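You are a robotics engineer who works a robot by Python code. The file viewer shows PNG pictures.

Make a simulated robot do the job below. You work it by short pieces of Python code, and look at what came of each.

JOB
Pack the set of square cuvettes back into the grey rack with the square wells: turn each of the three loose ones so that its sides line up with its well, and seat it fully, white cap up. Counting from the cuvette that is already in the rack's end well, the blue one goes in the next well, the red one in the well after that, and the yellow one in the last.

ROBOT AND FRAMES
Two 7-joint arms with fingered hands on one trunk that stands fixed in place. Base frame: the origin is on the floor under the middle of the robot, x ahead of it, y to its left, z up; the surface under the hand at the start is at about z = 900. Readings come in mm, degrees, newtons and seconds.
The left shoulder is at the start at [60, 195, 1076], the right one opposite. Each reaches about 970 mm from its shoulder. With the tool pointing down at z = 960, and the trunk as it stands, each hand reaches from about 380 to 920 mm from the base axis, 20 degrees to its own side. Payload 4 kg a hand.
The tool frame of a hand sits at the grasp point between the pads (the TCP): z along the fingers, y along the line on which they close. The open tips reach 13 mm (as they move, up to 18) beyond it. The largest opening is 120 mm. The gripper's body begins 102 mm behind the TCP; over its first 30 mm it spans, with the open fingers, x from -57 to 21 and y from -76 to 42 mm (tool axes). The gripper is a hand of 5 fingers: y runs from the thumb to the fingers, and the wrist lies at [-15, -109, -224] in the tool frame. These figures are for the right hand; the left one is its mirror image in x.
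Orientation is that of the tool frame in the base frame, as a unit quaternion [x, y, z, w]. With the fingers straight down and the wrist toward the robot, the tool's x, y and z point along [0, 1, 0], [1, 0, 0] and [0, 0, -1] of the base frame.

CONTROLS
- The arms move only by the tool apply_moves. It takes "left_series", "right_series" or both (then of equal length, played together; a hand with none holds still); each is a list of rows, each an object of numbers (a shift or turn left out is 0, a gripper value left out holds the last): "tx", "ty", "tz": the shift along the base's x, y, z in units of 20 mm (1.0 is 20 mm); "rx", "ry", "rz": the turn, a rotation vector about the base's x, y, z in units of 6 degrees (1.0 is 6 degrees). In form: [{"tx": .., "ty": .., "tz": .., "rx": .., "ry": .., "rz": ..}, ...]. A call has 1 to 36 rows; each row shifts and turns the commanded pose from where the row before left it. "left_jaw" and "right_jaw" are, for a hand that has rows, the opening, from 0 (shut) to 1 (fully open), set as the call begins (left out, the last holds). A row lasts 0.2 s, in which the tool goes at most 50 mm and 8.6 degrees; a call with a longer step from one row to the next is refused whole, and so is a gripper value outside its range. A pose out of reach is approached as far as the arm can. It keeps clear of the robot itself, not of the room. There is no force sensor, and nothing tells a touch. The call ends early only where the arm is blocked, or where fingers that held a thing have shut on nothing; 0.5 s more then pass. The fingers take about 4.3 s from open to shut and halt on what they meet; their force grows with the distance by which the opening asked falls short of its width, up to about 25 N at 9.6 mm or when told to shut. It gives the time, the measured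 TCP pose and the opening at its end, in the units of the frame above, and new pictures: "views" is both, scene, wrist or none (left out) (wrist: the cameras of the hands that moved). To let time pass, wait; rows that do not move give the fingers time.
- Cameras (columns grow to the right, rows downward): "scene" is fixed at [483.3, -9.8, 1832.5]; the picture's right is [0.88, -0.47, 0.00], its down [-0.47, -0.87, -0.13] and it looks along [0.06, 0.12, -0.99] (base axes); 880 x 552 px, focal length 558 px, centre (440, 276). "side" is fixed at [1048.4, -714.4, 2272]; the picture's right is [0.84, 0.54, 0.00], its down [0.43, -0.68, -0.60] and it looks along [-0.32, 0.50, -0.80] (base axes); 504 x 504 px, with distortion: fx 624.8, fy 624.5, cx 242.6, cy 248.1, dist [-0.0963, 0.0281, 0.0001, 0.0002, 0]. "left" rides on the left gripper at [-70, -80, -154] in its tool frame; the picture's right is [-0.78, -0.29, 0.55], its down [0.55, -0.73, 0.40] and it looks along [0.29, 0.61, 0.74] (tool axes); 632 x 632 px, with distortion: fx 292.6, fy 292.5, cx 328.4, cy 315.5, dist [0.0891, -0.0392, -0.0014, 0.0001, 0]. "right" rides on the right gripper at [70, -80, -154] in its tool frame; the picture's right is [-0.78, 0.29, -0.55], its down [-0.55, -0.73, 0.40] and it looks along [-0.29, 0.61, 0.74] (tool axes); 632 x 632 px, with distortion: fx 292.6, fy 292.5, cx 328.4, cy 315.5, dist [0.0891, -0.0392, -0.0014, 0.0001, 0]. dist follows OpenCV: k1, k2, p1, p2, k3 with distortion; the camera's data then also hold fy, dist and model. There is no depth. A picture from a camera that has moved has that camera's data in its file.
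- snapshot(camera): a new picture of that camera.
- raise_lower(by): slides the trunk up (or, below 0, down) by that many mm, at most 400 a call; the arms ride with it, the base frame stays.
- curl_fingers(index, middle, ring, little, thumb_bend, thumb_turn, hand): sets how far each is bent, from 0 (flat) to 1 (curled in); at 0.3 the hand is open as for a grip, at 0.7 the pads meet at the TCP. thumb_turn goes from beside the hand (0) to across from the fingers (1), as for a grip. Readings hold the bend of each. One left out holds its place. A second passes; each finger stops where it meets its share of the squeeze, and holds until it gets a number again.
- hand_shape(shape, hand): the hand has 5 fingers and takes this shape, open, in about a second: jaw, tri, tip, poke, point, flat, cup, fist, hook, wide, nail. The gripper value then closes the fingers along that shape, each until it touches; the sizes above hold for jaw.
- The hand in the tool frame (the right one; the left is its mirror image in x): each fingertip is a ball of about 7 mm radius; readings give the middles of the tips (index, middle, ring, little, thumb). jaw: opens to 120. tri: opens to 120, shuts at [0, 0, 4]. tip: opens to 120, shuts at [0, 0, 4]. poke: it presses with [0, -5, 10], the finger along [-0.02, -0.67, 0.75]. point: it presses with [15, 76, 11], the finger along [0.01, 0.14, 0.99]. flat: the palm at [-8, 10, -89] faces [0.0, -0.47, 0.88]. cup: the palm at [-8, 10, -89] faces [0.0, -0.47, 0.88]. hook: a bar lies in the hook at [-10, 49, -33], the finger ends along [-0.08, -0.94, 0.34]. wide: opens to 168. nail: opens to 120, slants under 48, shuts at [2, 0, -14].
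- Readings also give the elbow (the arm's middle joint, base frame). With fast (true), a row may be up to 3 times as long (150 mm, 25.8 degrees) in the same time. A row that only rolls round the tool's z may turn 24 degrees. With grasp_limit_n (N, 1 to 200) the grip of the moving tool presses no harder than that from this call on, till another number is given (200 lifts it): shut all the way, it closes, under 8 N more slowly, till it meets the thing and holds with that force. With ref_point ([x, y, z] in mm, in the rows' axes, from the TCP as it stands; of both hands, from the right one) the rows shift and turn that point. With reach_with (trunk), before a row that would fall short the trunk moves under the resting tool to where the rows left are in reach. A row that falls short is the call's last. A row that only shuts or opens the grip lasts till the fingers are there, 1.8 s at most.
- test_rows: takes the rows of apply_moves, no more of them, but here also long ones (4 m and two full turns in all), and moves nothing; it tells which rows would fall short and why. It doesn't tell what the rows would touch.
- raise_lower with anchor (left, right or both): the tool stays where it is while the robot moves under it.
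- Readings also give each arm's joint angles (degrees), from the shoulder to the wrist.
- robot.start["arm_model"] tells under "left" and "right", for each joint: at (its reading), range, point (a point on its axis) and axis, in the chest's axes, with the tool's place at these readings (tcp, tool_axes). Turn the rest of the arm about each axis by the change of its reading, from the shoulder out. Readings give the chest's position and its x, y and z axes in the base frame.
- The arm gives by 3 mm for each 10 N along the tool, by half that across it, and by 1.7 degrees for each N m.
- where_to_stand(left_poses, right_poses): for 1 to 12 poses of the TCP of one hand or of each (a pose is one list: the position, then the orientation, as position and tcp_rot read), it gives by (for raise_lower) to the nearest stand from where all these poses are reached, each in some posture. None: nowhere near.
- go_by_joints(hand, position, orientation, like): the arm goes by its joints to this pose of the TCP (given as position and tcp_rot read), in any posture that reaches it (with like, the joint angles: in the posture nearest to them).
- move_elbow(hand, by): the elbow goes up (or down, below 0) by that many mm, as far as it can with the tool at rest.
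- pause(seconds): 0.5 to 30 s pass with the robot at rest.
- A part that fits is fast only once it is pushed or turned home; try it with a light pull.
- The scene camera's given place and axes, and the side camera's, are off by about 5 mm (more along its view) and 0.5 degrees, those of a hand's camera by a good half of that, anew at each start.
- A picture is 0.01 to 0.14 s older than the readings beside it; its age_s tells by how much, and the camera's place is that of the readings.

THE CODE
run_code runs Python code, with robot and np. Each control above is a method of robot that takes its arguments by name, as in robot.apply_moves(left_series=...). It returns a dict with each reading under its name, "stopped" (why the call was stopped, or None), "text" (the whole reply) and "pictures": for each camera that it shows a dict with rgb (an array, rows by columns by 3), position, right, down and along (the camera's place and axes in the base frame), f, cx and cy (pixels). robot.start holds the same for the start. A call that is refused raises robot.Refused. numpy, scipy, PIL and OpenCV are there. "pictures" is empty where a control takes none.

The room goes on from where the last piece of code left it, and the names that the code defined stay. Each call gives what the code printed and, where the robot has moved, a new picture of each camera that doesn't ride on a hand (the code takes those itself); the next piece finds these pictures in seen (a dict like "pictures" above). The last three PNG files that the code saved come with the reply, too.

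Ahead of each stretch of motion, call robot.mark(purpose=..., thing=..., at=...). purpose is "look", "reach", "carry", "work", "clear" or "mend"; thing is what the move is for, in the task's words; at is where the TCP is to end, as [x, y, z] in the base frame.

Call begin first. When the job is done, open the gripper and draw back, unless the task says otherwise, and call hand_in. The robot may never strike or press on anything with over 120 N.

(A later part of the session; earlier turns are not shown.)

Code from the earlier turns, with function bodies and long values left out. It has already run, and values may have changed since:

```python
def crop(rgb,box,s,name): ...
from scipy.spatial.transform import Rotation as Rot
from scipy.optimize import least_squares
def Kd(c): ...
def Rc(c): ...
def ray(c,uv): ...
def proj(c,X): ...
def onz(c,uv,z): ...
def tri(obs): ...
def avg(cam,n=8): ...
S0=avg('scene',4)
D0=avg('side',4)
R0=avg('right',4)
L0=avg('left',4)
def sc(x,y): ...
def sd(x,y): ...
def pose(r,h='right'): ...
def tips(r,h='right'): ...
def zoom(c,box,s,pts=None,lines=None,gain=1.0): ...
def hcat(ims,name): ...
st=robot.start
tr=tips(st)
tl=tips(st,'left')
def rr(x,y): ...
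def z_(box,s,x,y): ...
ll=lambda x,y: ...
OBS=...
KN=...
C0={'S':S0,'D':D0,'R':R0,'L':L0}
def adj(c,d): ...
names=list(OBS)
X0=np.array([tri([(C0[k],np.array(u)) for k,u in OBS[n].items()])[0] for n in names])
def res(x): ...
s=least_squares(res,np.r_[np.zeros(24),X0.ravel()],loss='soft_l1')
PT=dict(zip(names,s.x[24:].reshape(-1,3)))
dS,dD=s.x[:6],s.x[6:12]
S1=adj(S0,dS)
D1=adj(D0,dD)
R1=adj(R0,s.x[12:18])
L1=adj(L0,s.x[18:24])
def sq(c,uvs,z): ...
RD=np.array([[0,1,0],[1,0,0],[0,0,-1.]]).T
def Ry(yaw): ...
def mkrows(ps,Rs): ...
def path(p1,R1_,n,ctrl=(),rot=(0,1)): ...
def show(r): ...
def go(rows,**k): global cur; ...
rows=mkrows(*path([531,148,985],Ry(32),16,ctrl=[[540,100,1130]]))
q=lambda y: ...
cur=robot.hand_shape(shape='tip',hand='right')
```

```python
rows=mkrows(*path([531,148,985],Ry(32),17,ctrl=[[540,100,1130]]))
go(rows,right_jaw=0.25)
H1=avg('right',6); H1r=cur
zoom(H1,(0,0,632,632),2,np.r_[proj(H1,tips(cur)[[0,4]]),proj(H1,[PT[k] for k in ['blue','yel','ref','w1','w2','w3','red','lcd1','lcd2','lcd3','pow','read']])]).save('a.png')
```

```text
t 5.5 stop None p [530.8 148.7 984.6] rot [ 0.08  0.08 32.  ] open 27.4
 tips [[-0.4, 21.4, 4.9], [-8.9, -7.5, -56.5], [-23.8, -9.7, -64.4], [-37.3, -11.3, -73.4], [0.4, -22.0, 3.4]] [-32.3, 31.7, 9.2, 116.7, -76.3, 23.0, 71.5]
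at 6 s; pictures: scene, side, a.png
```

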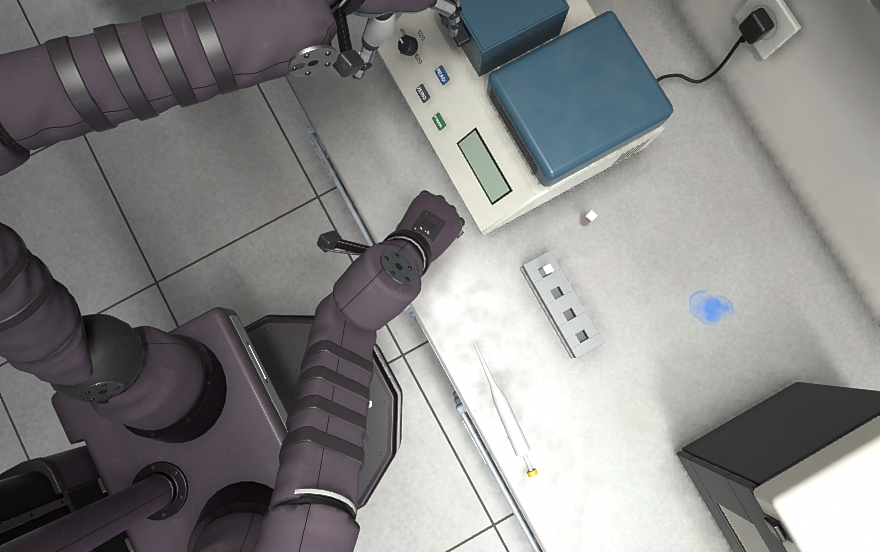

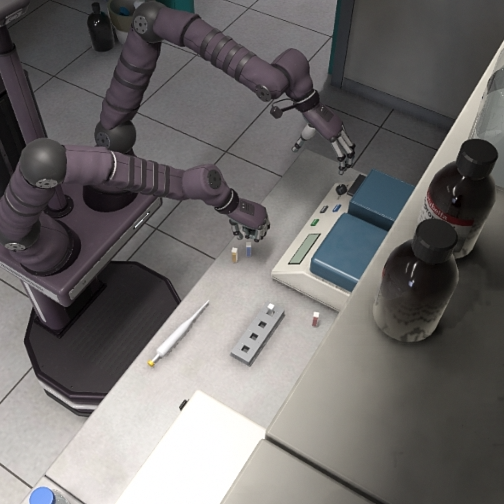

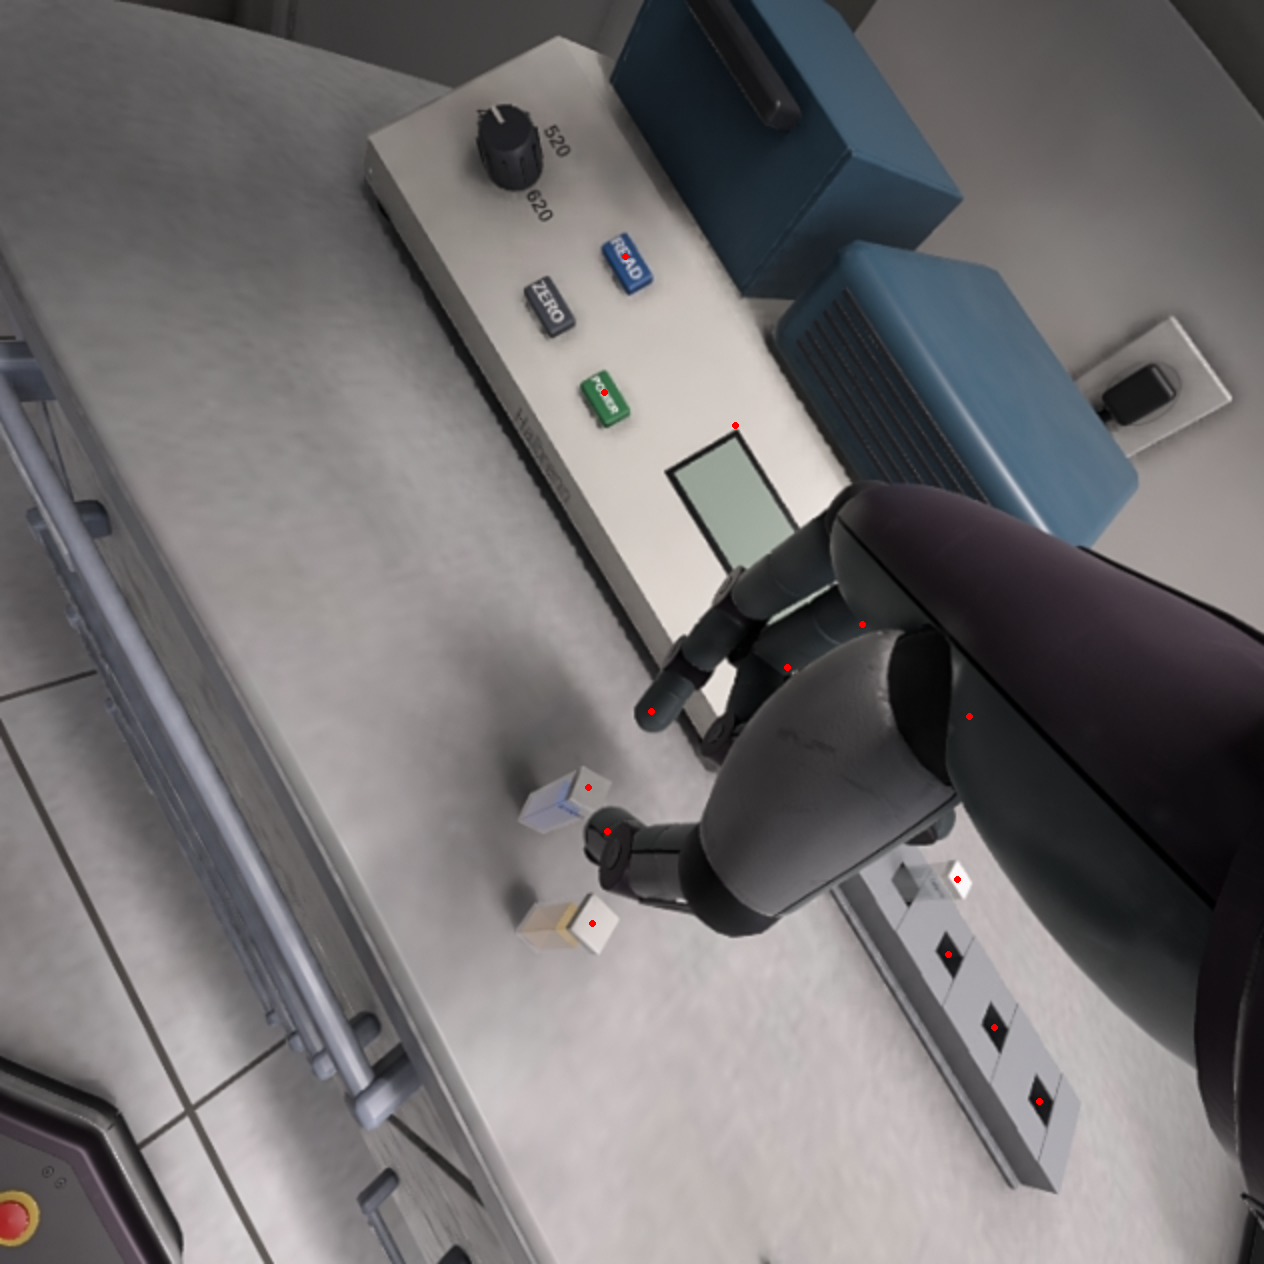

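```python
zoom(H1,(245,335,365,485),8,proj(H1,tips(cur)[[0,4]]),gain=1.3).save('a.png')
zoom(H1,(405,415,555,605),6).save('b.png')
D2=adj(avg('side',2),dD)
zoom(D2,(215,200,295,280),12,proj(D2,tips(cur)),gain=1.3).save('c.png')
print(H1['position'],pose(cur)[1].T@(H1['position']-pose(cur)[0]),pose(cur)[1].T@Rc(H1))
print(pose(st)[1].T@(R0['position']-pose(st)[0]),pose(st)[1].T@Rc(R0))
```

```text
[ 426.   165.2 1138.8] [  69.8   -80.28 -154.  ] [[-0.78 -0.55 -0.29]
 [ 0.29 -0.73  0.61]
 [-0.55  0.4   0.74]]
[  69.28  -79.44 -154.47] [[-0.79 -0.55 -0.28]
 [ 0.29 -0.73  0.61]
 [-0.55  0.4   0.74]]
at 6 s; pictures: a.png, b.png, c.png
```

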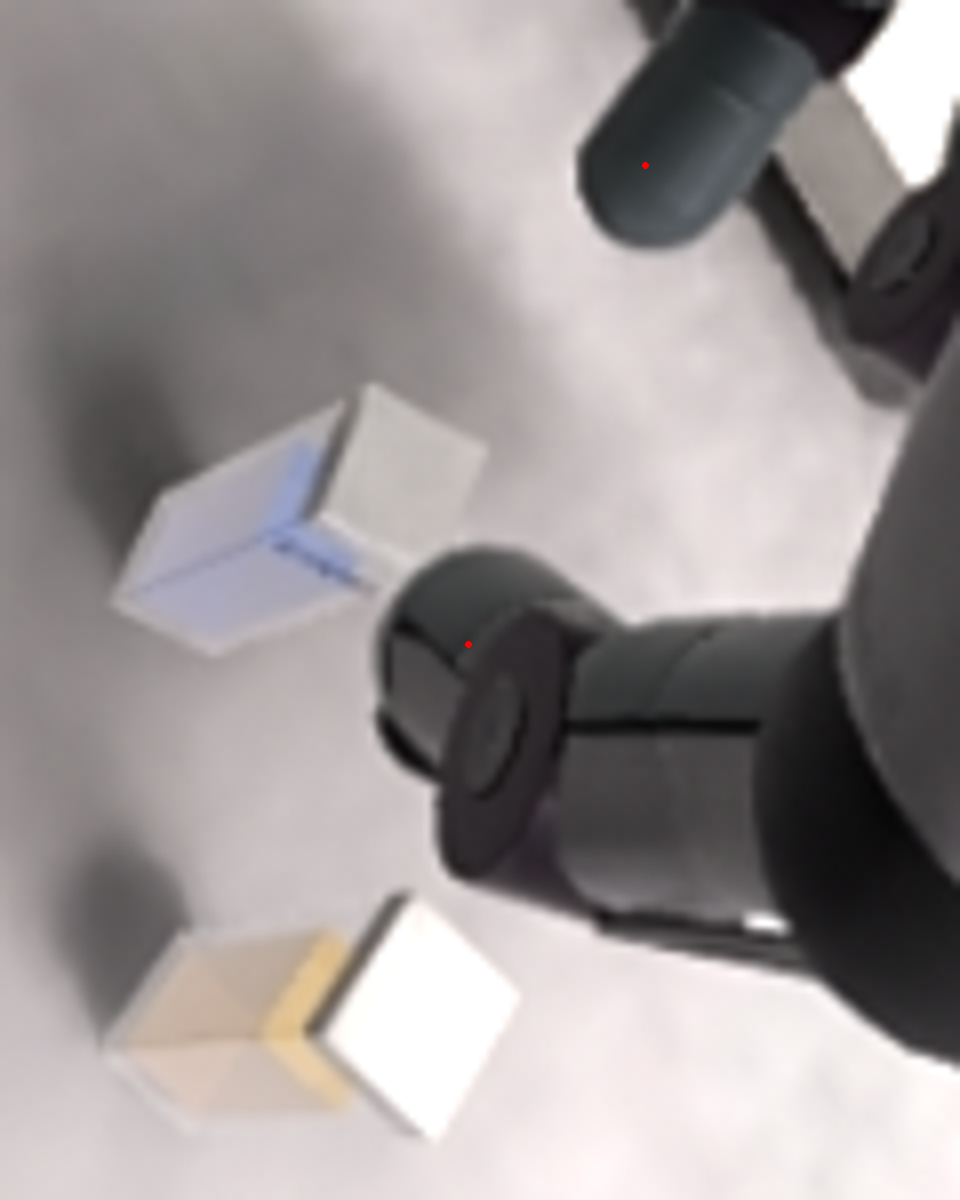

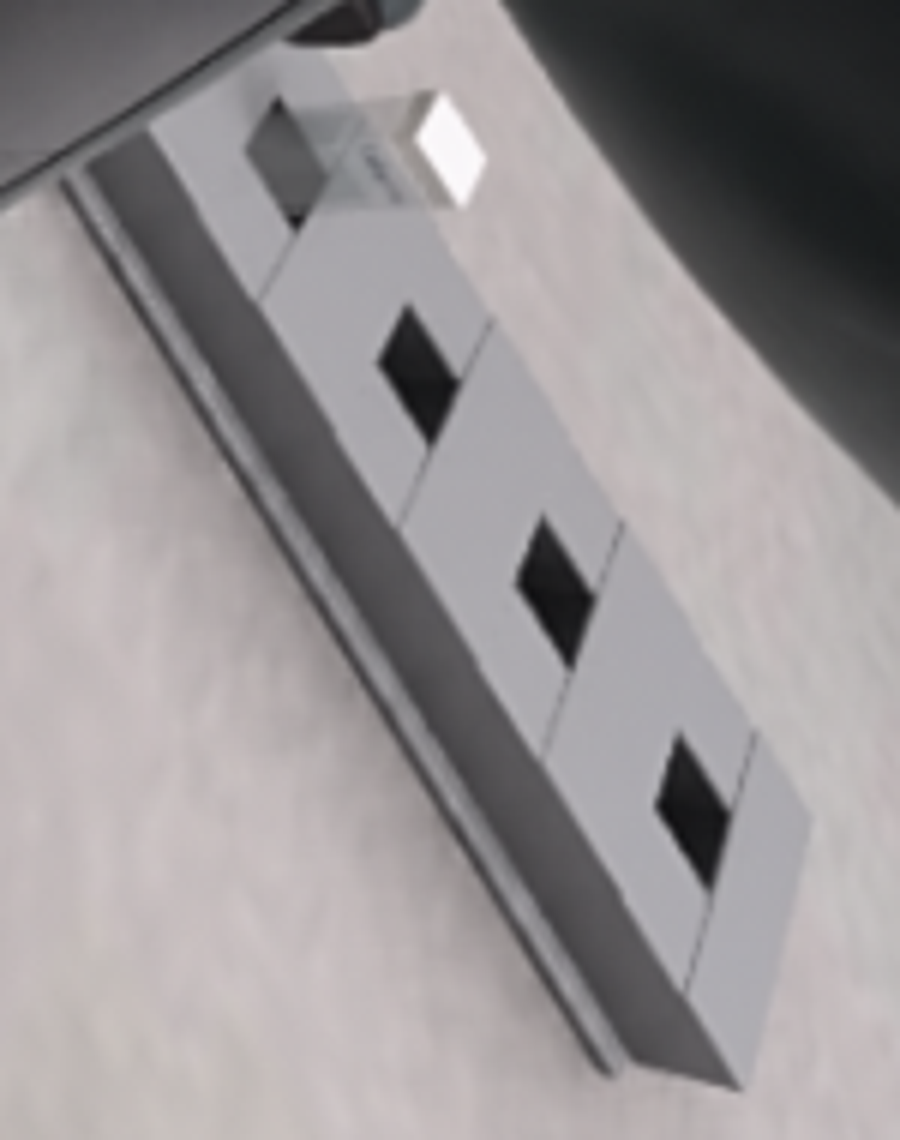

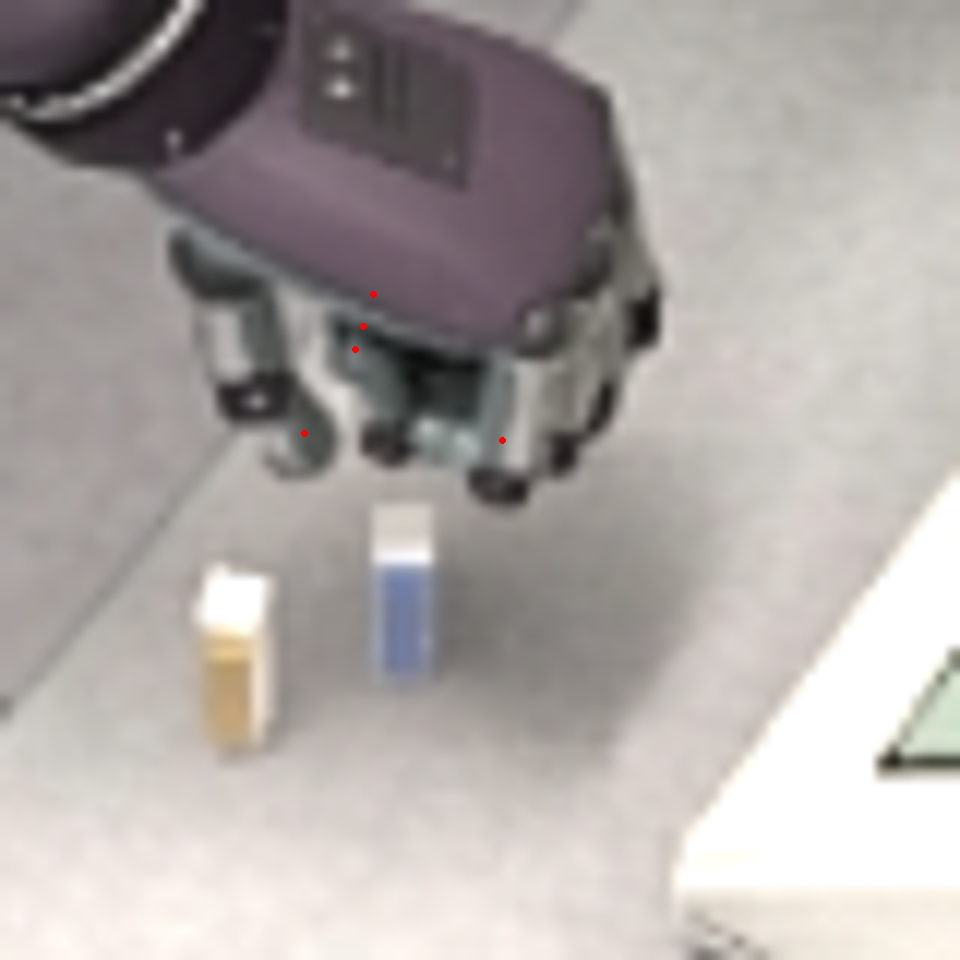

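```python
ha=lambda x,y:z_((245,335),8,x,y); hb=lambda x,y:z_((405,415),6,x,y)
def he(c,d):
    c=dict(c); M=Rc(c); c['position']=np.array(c['position'])+M@d[:3]
    c['right'],c['down'],c['along']=(M@Rot.from_rotvec(np.radians(d[3:6])).as_matrix()).T; return c
VIEWS={'R':R0,'H1':H1}
PAR={'S':(dS.copy(),0,[7,7,8,.6,.6,.6]),'D':(dD.copy(),0,[7,7,8,.6,.6,.6]),'L':(np.zeros(6),0,[2.5]*3+[.3]*3),'he':(np.zeros(6),0,[2.5]*3+[.3]*3),
 'R':(np.zeros(6),0,[.35]*3+[.1]*3),'H1':(np.zeros(6),0,[.35]*3+[.1]*3),
 'blue':(np.array([531,148,32.]),None,None),'yel':(np.array([509,112,17.]),None,None),'red':(np.array([787,51,18.]),None,None),
 'rack':(np.array([682,10,921,0.,40,15.8,51,26]),None,None),'dim':(np.array([900,49,12.5,13.]),[900,49,12.5,13],[5,5,.3,1])}
def rz(a): a=np.radians(a); return np.array([[np.cos(a),-np.sin(a),0],[np.sin(a),np.cos(a),0],[0,0,1]])
def cuv(n,sx,sy,top):
    def f(P):
        z0,h,w,wc=P['dim']; w=wc if top else w
        return np.array([P[n][0],P[n][1],z0+h*top])+rz(P[n][2])@[sx*w/2,sy*w/2,0]
    return f
def well(i,sx=0,sy=0):
    def f(P):
        r=P['rack']; return r[:3]+rz(r[3])@[sx*r[5]/2,-i*r[4]+sy*r[5]/2,0]
    return f
def rcorn(sx,sy):
    def f(P):
        r=P['rack']; return r[:3]+rz(r[3])@[sx*r[6]/2,r[7] if sy>0 else -3*r[4]-r[7],0]
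    return f
free=lambda n:(lambda P:P['p_'+n]); fixed=lambda p:(lambda P:p)
M={'blue':cuv('blue',0,0,1),'yel':cuv('yel',0,0,1),'red':cuv('red',0,0,1),'w1':well(1),'w2':well(2),'w3':well(3),'c1':rcorn(-1,1),'c2':rcorn(1,1),'c3':rcorn(1,-1),'c4':rcorn(-1,-1),'redb':cuv('red',0,0,0)}
OB=[]
for n in OBS:
    if n not in M: M[n]=free(n); PAR['p_'+n]=(PT[n].copy(),None,None)
    for k,u in OBS[n].items(): OB.append((k,M[n],u,1.0 if n in('redb','pip','pow','read') else .4,n))
for k,p,u in KN: OB.append((k,fixed(p),u,1.0,'tip'))
t1=tips(H1r)
OB+=[('H1',fixed(t1[0]),ha(652,174),.8,'tip'),('H1',fixed(t1[4]),ha(479,648),1.2,'tip')]
for n,top,l in [('blue',1,[(1,1,371,381),(1,-1,490,447),(-1,1,319,511)]),('blue',0,[(1,1,163,497),(-1,1,108,602),(-1,-1,213,657)]),
                ('yel',1,[(1,1,412,893),(1,-1,522,997),(-1,-1,433,1143),(-1,1,321,1035)]),('yel',0,[(1,1,185,933),(-1,1,102,1043),(-1,-1,190,1132)])]:
    for sx,sy,x,y in l: OB.append(('H1',cuv(n,sx,sy,top),ha(x,y),.4,n+str((sx,sy,top))))
for i,l in [(1,[(1,1,409,302),(1,-1,461,383),(-1,-1,431,447),(-1,1,377,362)]),(2,[(1,1,544,511),(1,-1,596,598),(-1,-1,571,671),(-1,1,514,583)]),(3,[(1,1,679,730),(1,-1,732,814),(-1,-1,710,893),(-1,1,654,805)])]:
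    for sx,sy,x,y in l: OB.append(('H1',well(i,sx,sy),hb(x,y),.4,'w%d'%i))
for i,l in [(1,[(543,656),(621,703),(564,753),(483,706)]),(2,[(734,765),(806,810),(755,859),(681,816)]),(3,[(912,867),(979,909),(931,961),(862,917)])]:
    for (sx,sy),u in zip([(1,1),(1,-1),(-1,-1),(-1,1)],l): OB.append(('R',well(i,sx,sy),rr(*u),.5,'w%d'%i))
OB+=[('H1',M['ref'],hb(451,149),.4,'ref'),('H1',M['c3'],hb(813,820),.5,'c3'),('H1',M['c4'],hb(743,1092),.5,'c4'),('H1',M['lcd3'],ll(738,429),.7,'lcd3'),('H1',M['pow'],ll(605,397),1,'pow'),('H1',M['read'],ll(628,262),1,'read')]
for n,box,dx,l in [('blue',(412,229),0,[(188,85),(332,165),(250,315),(103,232)]),('yel',(411,255),440,[(655,88),(773,203),(657,325),(533,208)]),('red',(578,205),880,[(1150,90),(1276,208),(1160,333),(1030,222)])]:
    for (sx,sy),u in zip([(1,1),(1,-1),(-1,-1),(-1,1)],l): OB.append(('S',cuv(n,sx,sy,1),z_(box,20,u[0]-dx,u[1]),.4,n+'S'))
def cams(P):
    c={'S':adj(S0,P['S']),'D':adj(D0,P['D']),'L':adj(L0,P['L'])}
    for k,v in VIEWS.items(): c[k]=adj(he(v,P['he']),P[k])
    return c
def BA():
    global PP,CC,SD
    ks=list(PAR); ix=np.cumsum([0]+[len(PAR[k][0]) for k in ks])
    un=lambda x:{k:x[ix[i]:ix[i+1]] for i,k in enumerate(ks)}
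    grp={}
    for o in OB: grp.setdefault(o[0],[]).append(o)
    def f(x):
        P=un(x);c=cams(P);o=[]
        for k,l in grp.items():
            o.append(((proj(c[k],[a[1](P) for a in l])-np.array([a[2] for a in l]))/np.array([a[3] for a in l])[:,None]).ravel())
        for k in ks:
            if PAR[k][2] is not None: o.append((P[k]-PAR[k][1])/np.array(PAR[k][2]))
        return np.concatenate(o)
    s=least_squares(f,np.concatenate([PAR[k][0] for k in ks]),loss='soft_l1',f_scale=1.5,x_scale='jac')
    PP=un(s.x);CC=cams(PP);SD=un(np.sqrt(np.diag(np.linalg.pinv(s.jac.T@s.jac))))
    for k in ks:
        PAR[k]=(PP[k].copy(),)+PAR[k][1:]
        if k[:2]!='p_' or k=='p_ref': print(k,PP[k],SD[k])
    print('cost',s.cost,len(s.fun))
    for o in OB:
        e=proj(CC[o[0]],o[1](PP))[0]-o[2]
        if np.linalg.norm(e)>2.5*o[3]: print(' res',o[0],o[4],e)
BA()
```

```text
S [-6.18 -5.38 -5.85 -0.48  0.54 -0.64] [3.32 3.82 1.45 0.25 0.25 0.11]
D [ 0.71  0.87  0.67  0.03  0.01 -0.6 ] [5.67 5.16 5.53 0.22 0.23 0.15]
L [ 1.68 -0.06 -1.59 -0.12  0.04 -0.02] [1.54 1.51 1.74 0.22 0.24 0.18]
he [ 0.42 -1.73 -2.83 -0.21 -0.26  0.16] [0.62 0.69 1.23 0.15 0.14 0.09]
R [-0.07 -0.09 -0.05 -0.01 -0.01 -0.02] [0.34 0.34 0.34 0.09 0.09 0.09]
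H1 [-0.    0.13  0.1   0.01  0.05  0.  ] [0.34 0.34 0.34 0.09 0.09 0.08]
blue [530.35 147.64  32.11] [0.84 0.38 0.82]
yel [508.46 111.6   16.4 ] [0.81 0.38 0.73]
red [785.66  50.78  17.98] [1.35 0.61 2.14]
rack [680.68   9.67 922.67  -0.07  39.97  15.86  51.37  25.51] [1.16 0.55 1.39 0.14 0.13 0.16 0.38 0.24]
dim [900.42  49.4   12.14  13.04] [1.42 0.53 0.2  0.16]
p_ref [680.68   9.74 953.58] [1.14 0.55 1.35]
cost 41.50176200100275 276
at 6 s; pictures: none, as the robot has not moved
```

```python
robot.mark(purpose='reach',thing='blue cuvette',at=[530.5,147.7,942])
go(mkrows(*path([530.5,147.7,942],Ry(32.1),6)))
H2=avg('right',6); H2r=cur
def boxl(c,p,R,w,z0,z1):
    q=[(1,1),(1,-1),(-1,-1),(-1,1),(1,1)]
    a=[p+R@[sx*w/2,sy*w/2,z0] for sx,sy in q]; b=[p+R@[sx*w/2,sy*w/2,z1] for sx,sy in q]
    return [proj(c,a),proj(c,b)]+[proj(c,[a[i],b[i]]) for i in range(4)]
def cl(c,n): return boxl(c,np.r_[PP[n][:2],PP['dim'][0]],rz(PP[n][2]),12.5,0,PP['dim'][1])
c=he(H2,PP['he'])
hcat([zoom(c,(255,330,365,500),7,proj(c,tips(cur)[[0,4]]),cl(c,'blue')+cl(c,'yel'),gain=1.3),zoom(c,(255,330,365,500),7,gain=1.3)],'a.png')
D2=adj(avg('side',2),PP['D'])
zoom(D2,(215,200,295,280),12,proj(D2,tips(cur)[[0,4]]),gain=1.3).save('c.png')
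```

```text
t 7.2 stop None p [529.6 147.4 943.7] rot [ 0.16  0.16 32.  ] open 27.4
 tips [[-0.4, 21.4, 4.9], [-8.9, -7.5, -56.5], [-23.8, -9.7, -64.4], [-37.3, -11.3, -73.4], [0.4, -22.0, 3.4]] [-33.6, 34.9, 3.2, 119.2, -92.5, 17.9, 86.8]
at 7 s; pictures: scene, side, a.png, c.png
```

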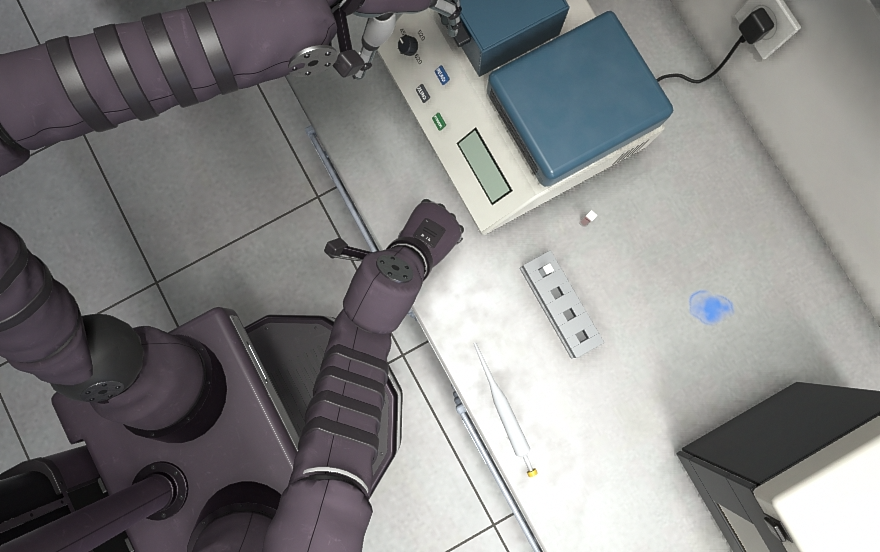

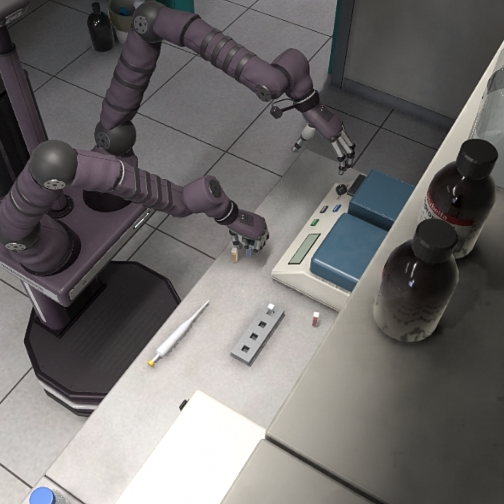

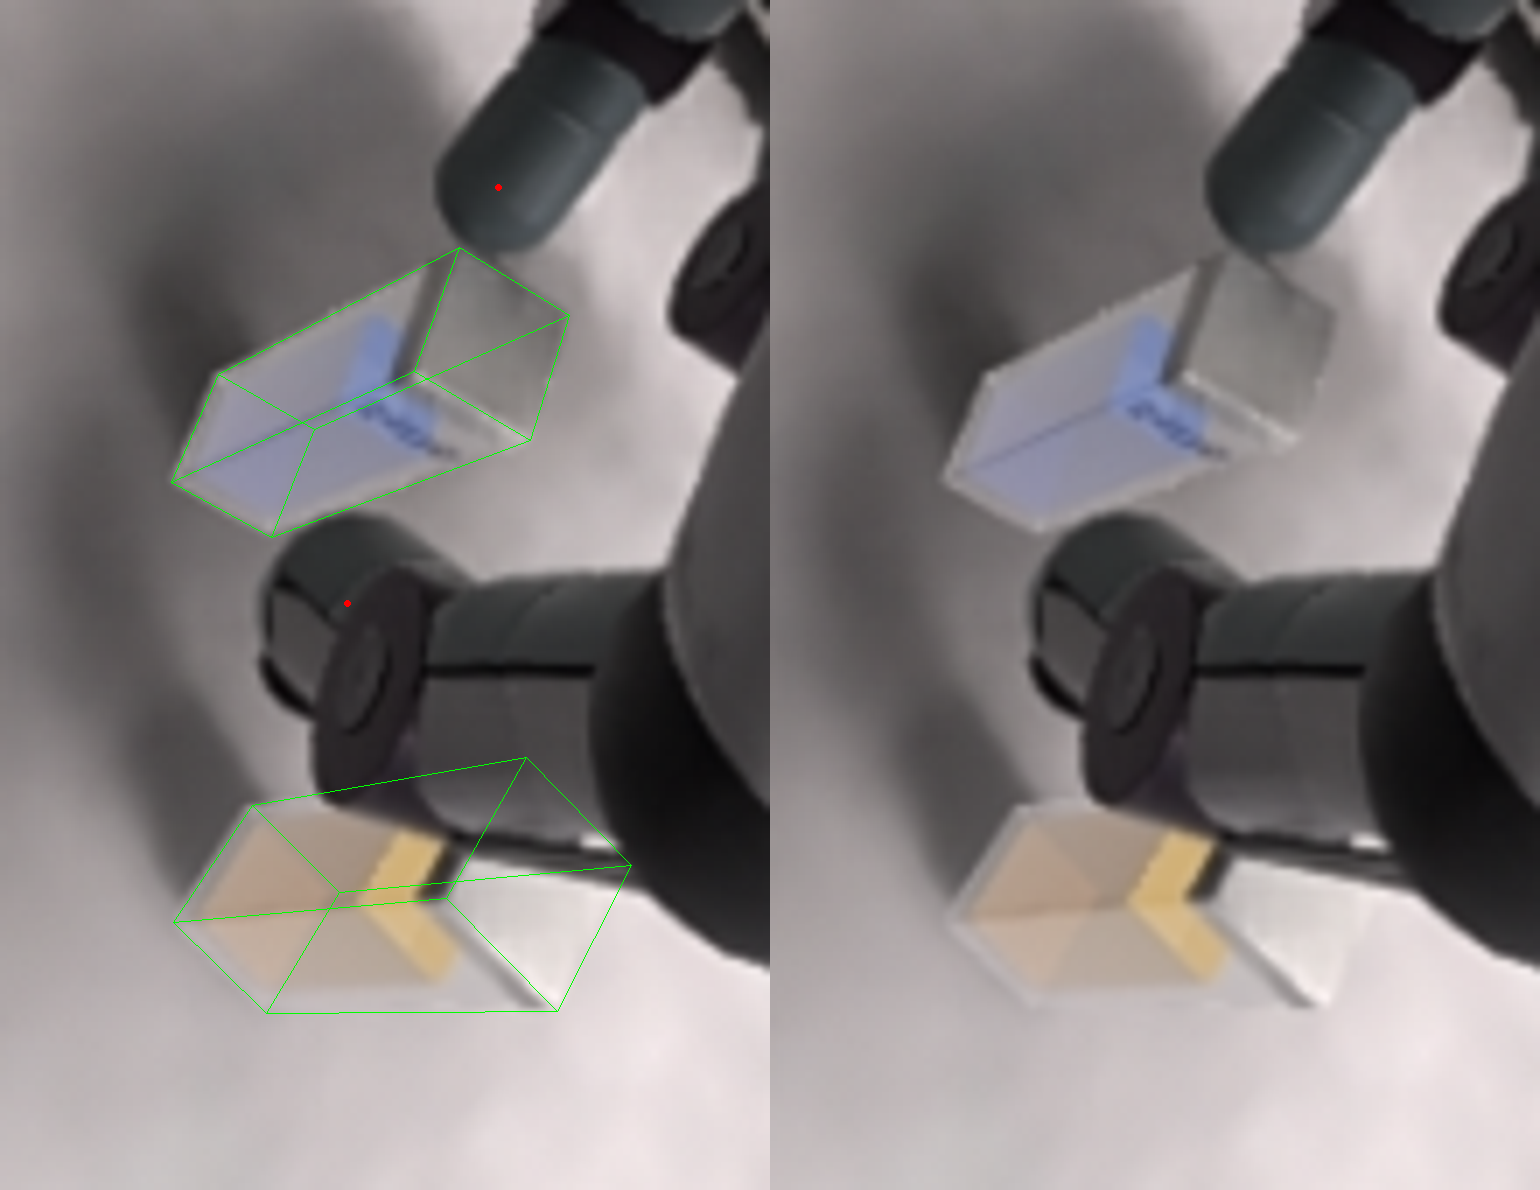

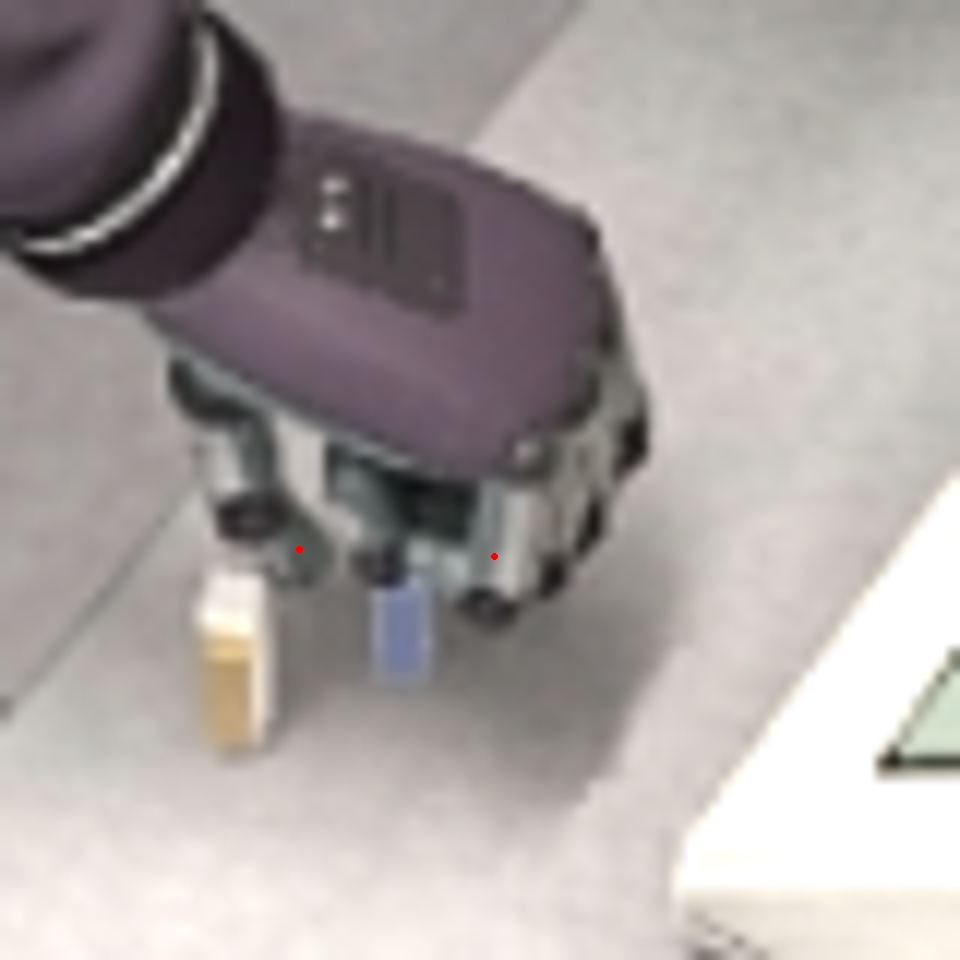

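```python
go([{}],right_jaw=0.0,grasp_limit_n=7)
H3=avg('right',6); H3r=cur
c=he(H3,PP['he'])
hcat([zoom(c,(255,330,365,500),7,proj(c,tips(cur)[[0,4]]),cl(c,'blue')+cl(c,'yel'),gain=1.3),zoom(c,(255,330,365,500),7,gain=1.3)],'a.png')
print(cur['text'][-900:])
```

```text
t 8.8 stop None p [529.8 147.4 943.5] rot [ 0.08  0.08 32.  ] open 7.8
 tips [[0.7, 9.7, 5.3], [-7.9, -7.2, -65.8], [-24.1, -9.4, -73.0], [-37.4, -8.7, -80.0], [-0.4, -11.6, 4.4]] [-33.6, 35.0, 3.2, 119.2, -92.6, 17.9, 86.8]
 0.0]
left_opening: 119.5
left_shape: jaw
left_bend: [0.3, 0.3, 0.3, 0.3, 0.3, 0.97]
left_fingertips: [[-6.1, 67.2, 4.7], [10.9, 66.7, 5.1], [28.5, 68.3, 0.1], [42.8, 69.1, -18.2], [0.4, -67.5, 2.0]]
left_joint angles: [1.0, 7.7, 2.7, 94.1, -25.8, 42.8, 8.3]
left_elbow: [142.7, 311.4, 1398.1]
right_position: [529.8, 147.4, 943.5]
right_tcp_rot: [0.485, 0.875, 0.0, -0.001]
right_opening: 7.8
right_shape: tip
right_bend: [0.67, 0.98, 0.99, 1.0, 0.67, 1.0]
right_fingertips: [[0.7, 9.7, 5.3], [-7.9, -7.2, -65.8], [-24.1, -9.4, -73.0], [-37.4, -8.7, -80.0], [-0.4, -11.6, 4.4]]
right_joint angles: [-33.6, 35.0, 3.2, 119.2, -92.6, 17.9, 86.8]
right_elbow: [251.9, -165.1, 1373.2]
right joints allow a turn about the tool's z of: [160.0, -10.0]
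trunk travel left (down, up): [-498.0, 92.0]
chest position: [3.2, 0.8, 1076.0]
chest axes: [[1.0, 0.0, -0.0018], [0.0, 1.0, -0.001], [0.0018, 0.001, 1.0]]
at 9 s; pictures: scene, side, a.png
```

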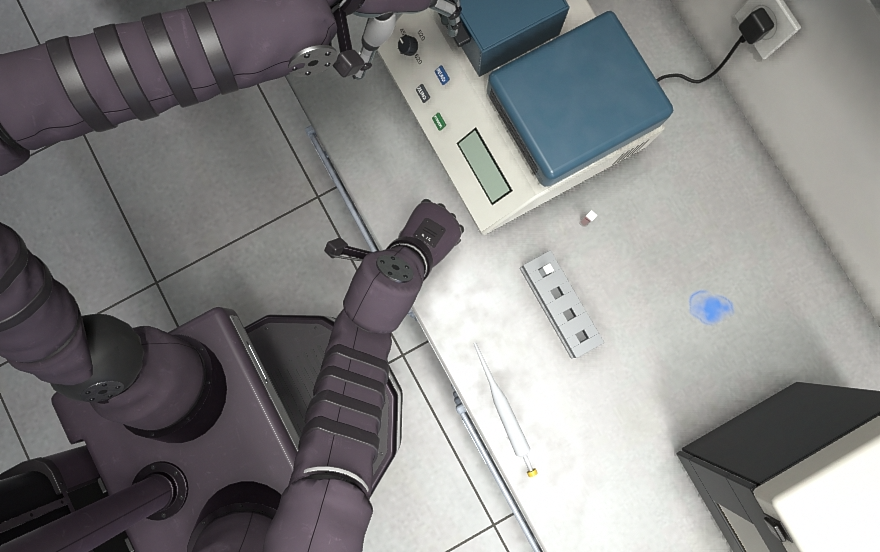

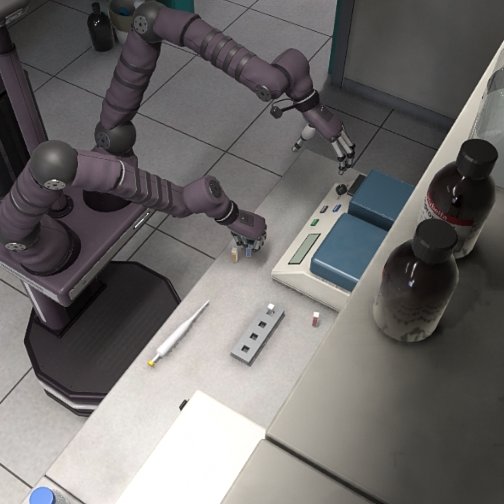

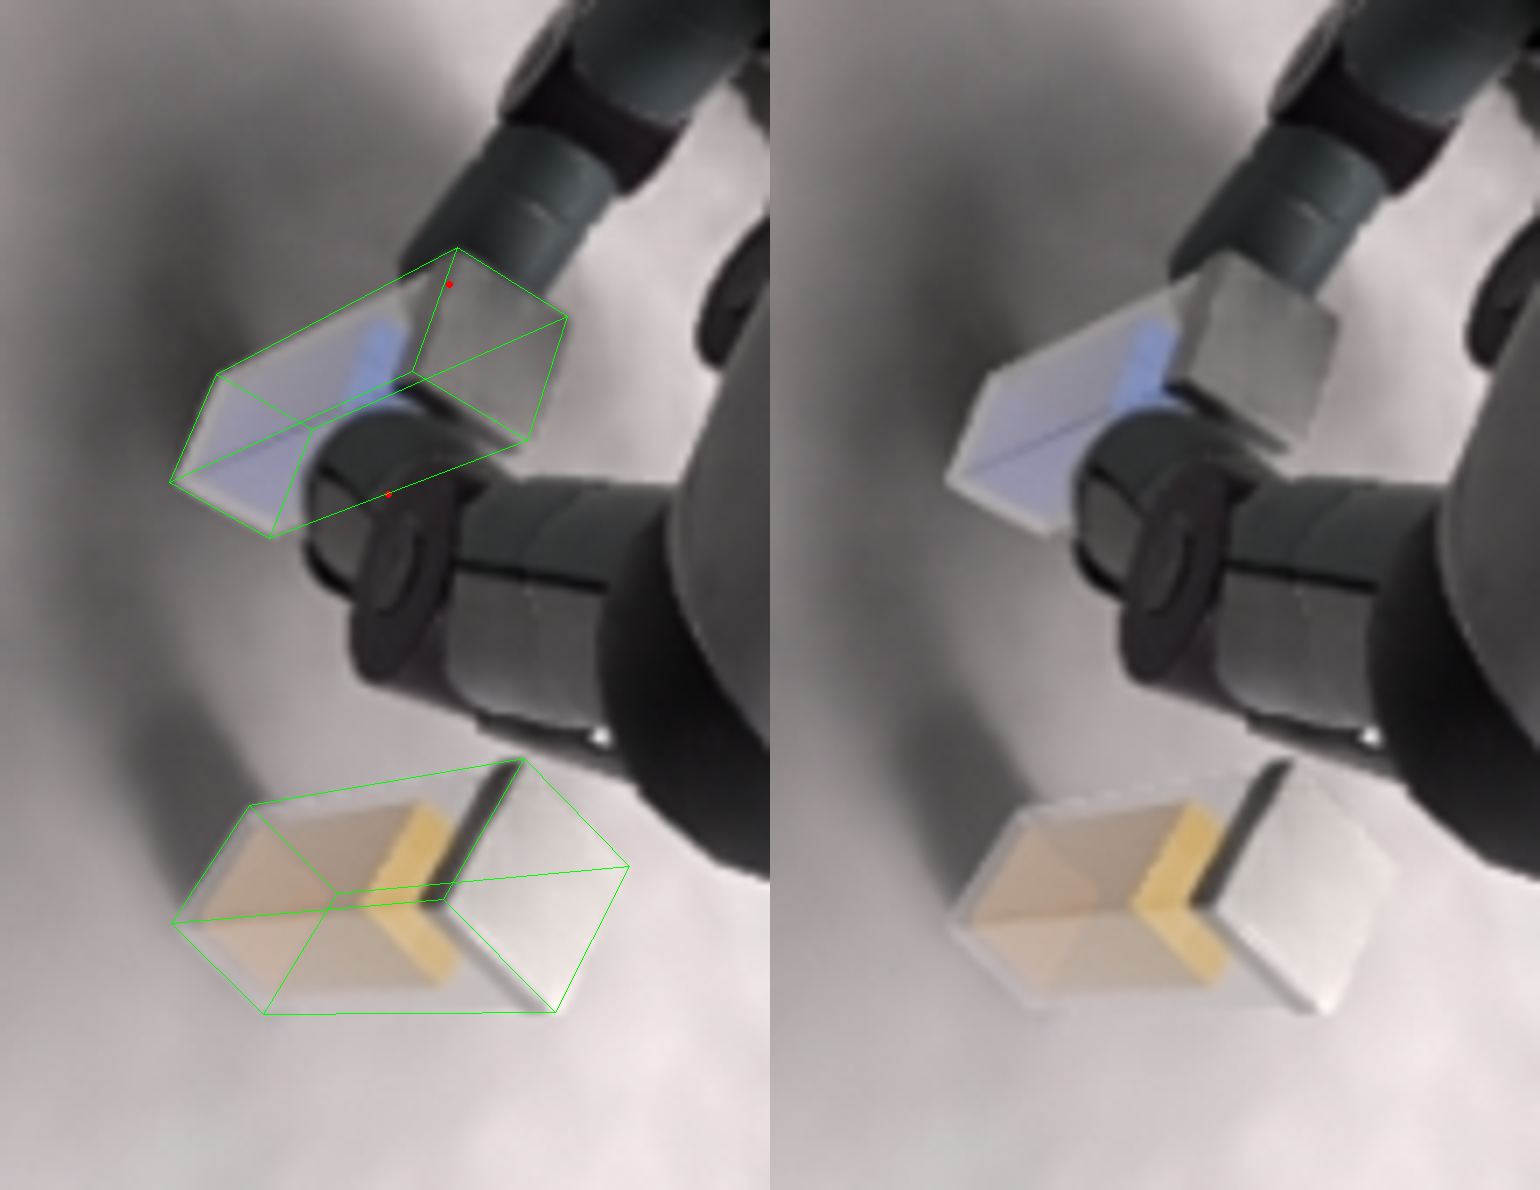

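```python
robot.mark(purpose='carry',thing='blue cuvette',at=[680.7,-30.3,975])
go(mkrows(*path(pose(cur)[0]+[0,0,25],None,4)))
H4=avg('right',6); H4r=cur
c=he(H3,PP['he']); c4=dict(c); c4['rgb']=H4['rgb']
hcat([zoom(c4,(255,330,365,500),7,None,cl(c,'blue'),gain=1.3),zoom(c4,(255,330,365,500),7,gain=1.3)],'a.png')
```

```text
t 10.1 stop None p [529.5 145.8 967.4] rot [ 0.08  0.08 32.  ] open 7.7
 tips [[0.7, 9.7, 5.3], [-7.6, -4.9, -70.0], [-24.8, -6.7, -77.5], [-37.7, -7.1, -83.7], [-0.4, -11.6, 4.4]] [-33.5, 32.7, 5.9, 118.2, -82.1, 20.3, 77.1]
at 10 s; pictures: scene, side, a.png
```

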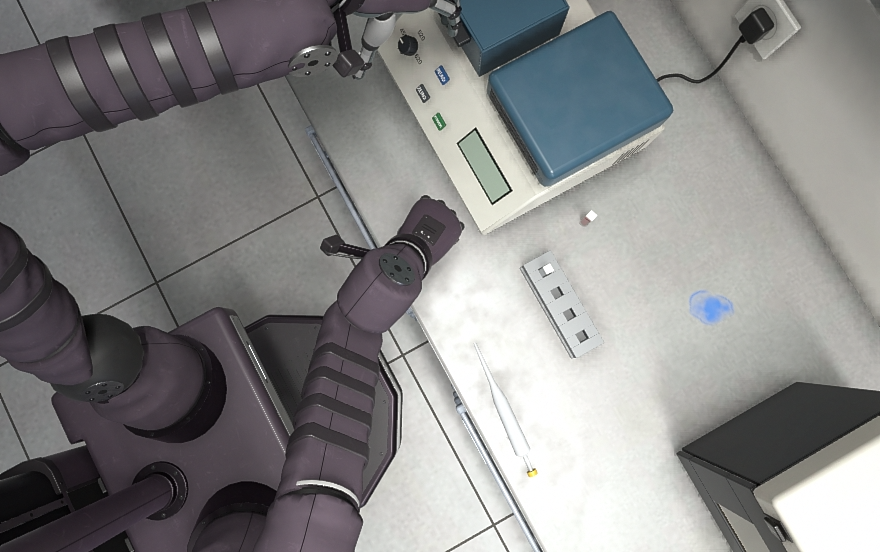

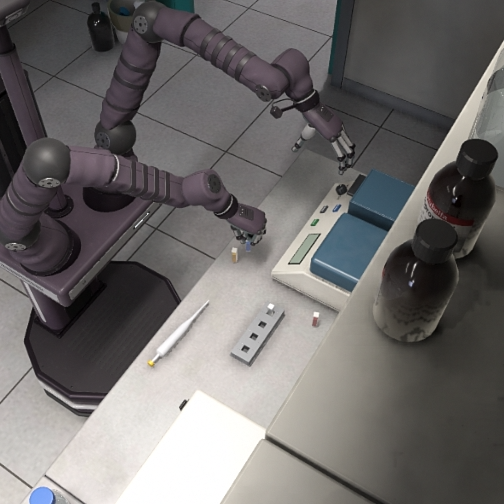

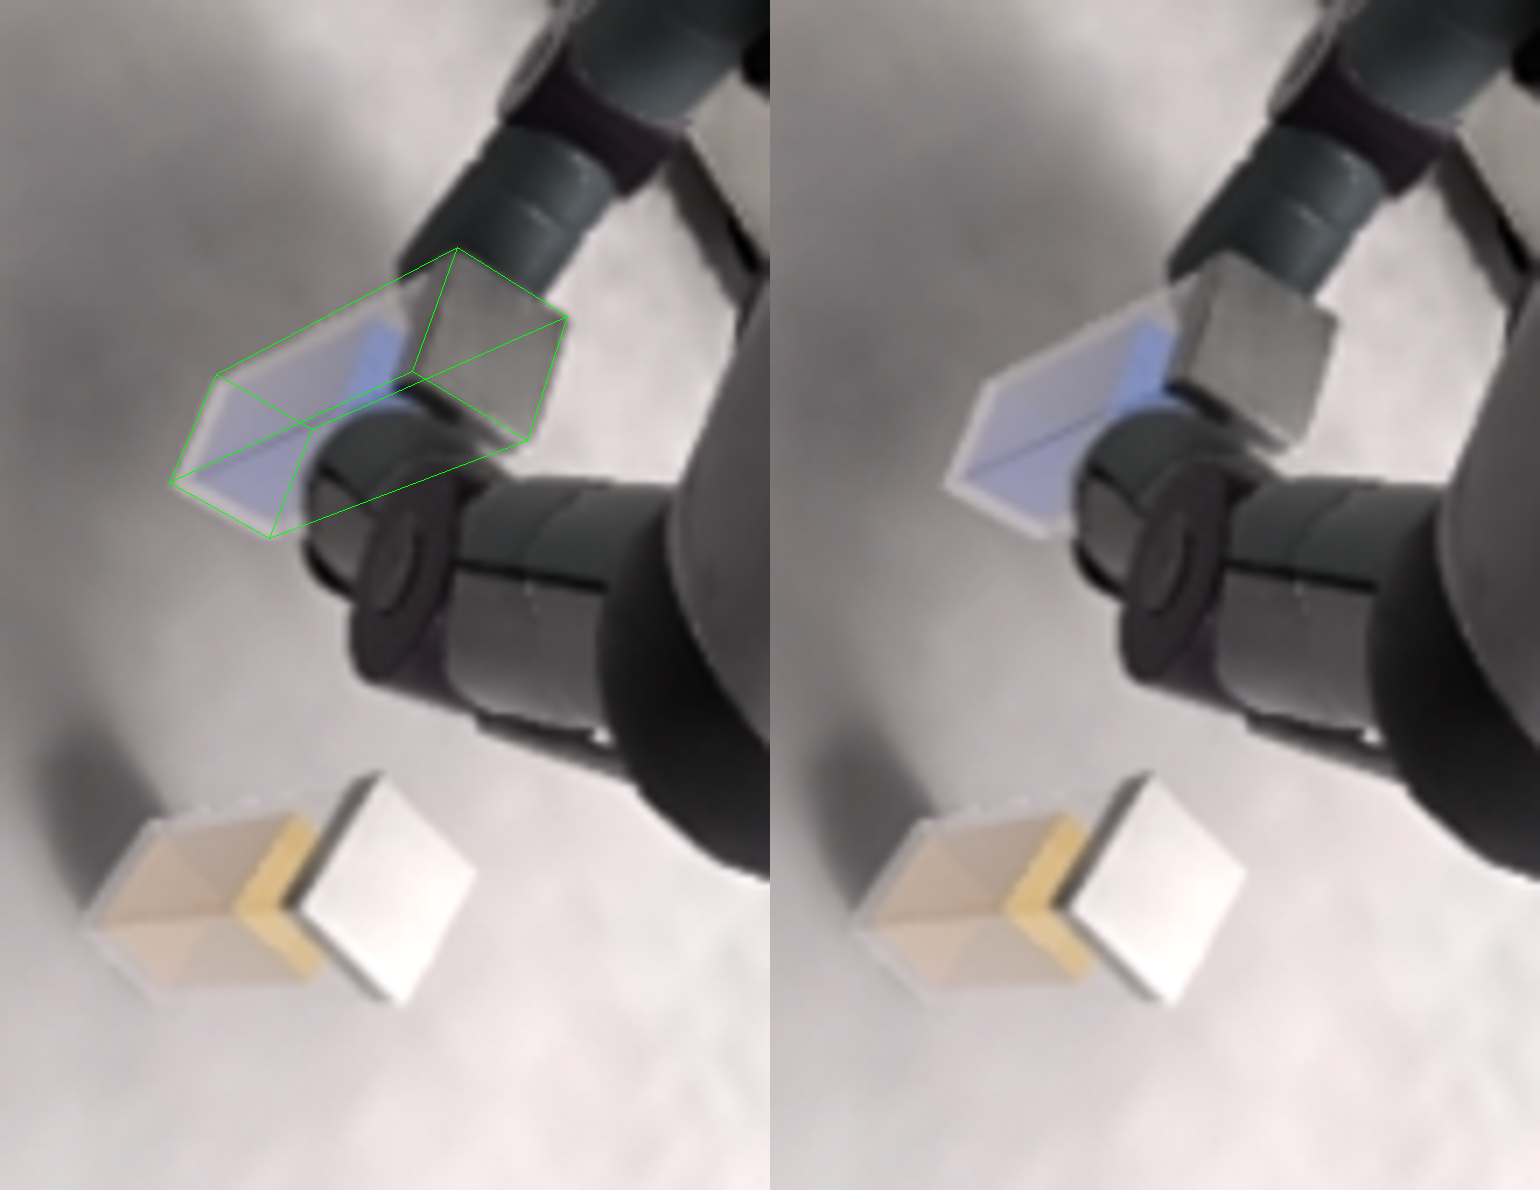

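```python
go(mkrows(*path([680.5,-30.2,975],Ry(0),14,ctrl=[[545,125,1020],[655,-30,1025]],rot=(0,.9))))
H5=avg('right',6); H5r=cur
c=he(H5,PP['he'])
Q=[(1,1),(1,-1),(-1,-1),(-1,1),(1,1)]
def rl(c): return [proj(c,[well(i,*s)(PP) for s in Q]) for i in range(4)]+[proj(c,[rcorn(*s)(PP) for s in Q])]
zoom(c,(170,270,430,540),5,None,rl(c)+cl(c,'red'),gain=1.2).save('a.png')
zoom(c,(170,270,430,540),5,gain=1.2).save('b.png')
zoom(c,(0,0,632,632),2,None,cl(c,'red')).save('c.png')
```

```text
t 13.3 stop None p [681.8 -29.6 976.2] rot [-0.16  0.    0.16] open 7.7
 tips [[0.7, 9.7, 5.3], [-7.6, -4.9, -70.0], [-24.8, -6.7, -77.5], [-37.7, -7.1, -83.7], [-0.4, -11.6, 4.4]] [-22.3, 35.1, -0.6, 103.9, -73.1, 29.8, 77.5]
at 13 s; pictures: scene, side, a.png, b.png, c.png
```

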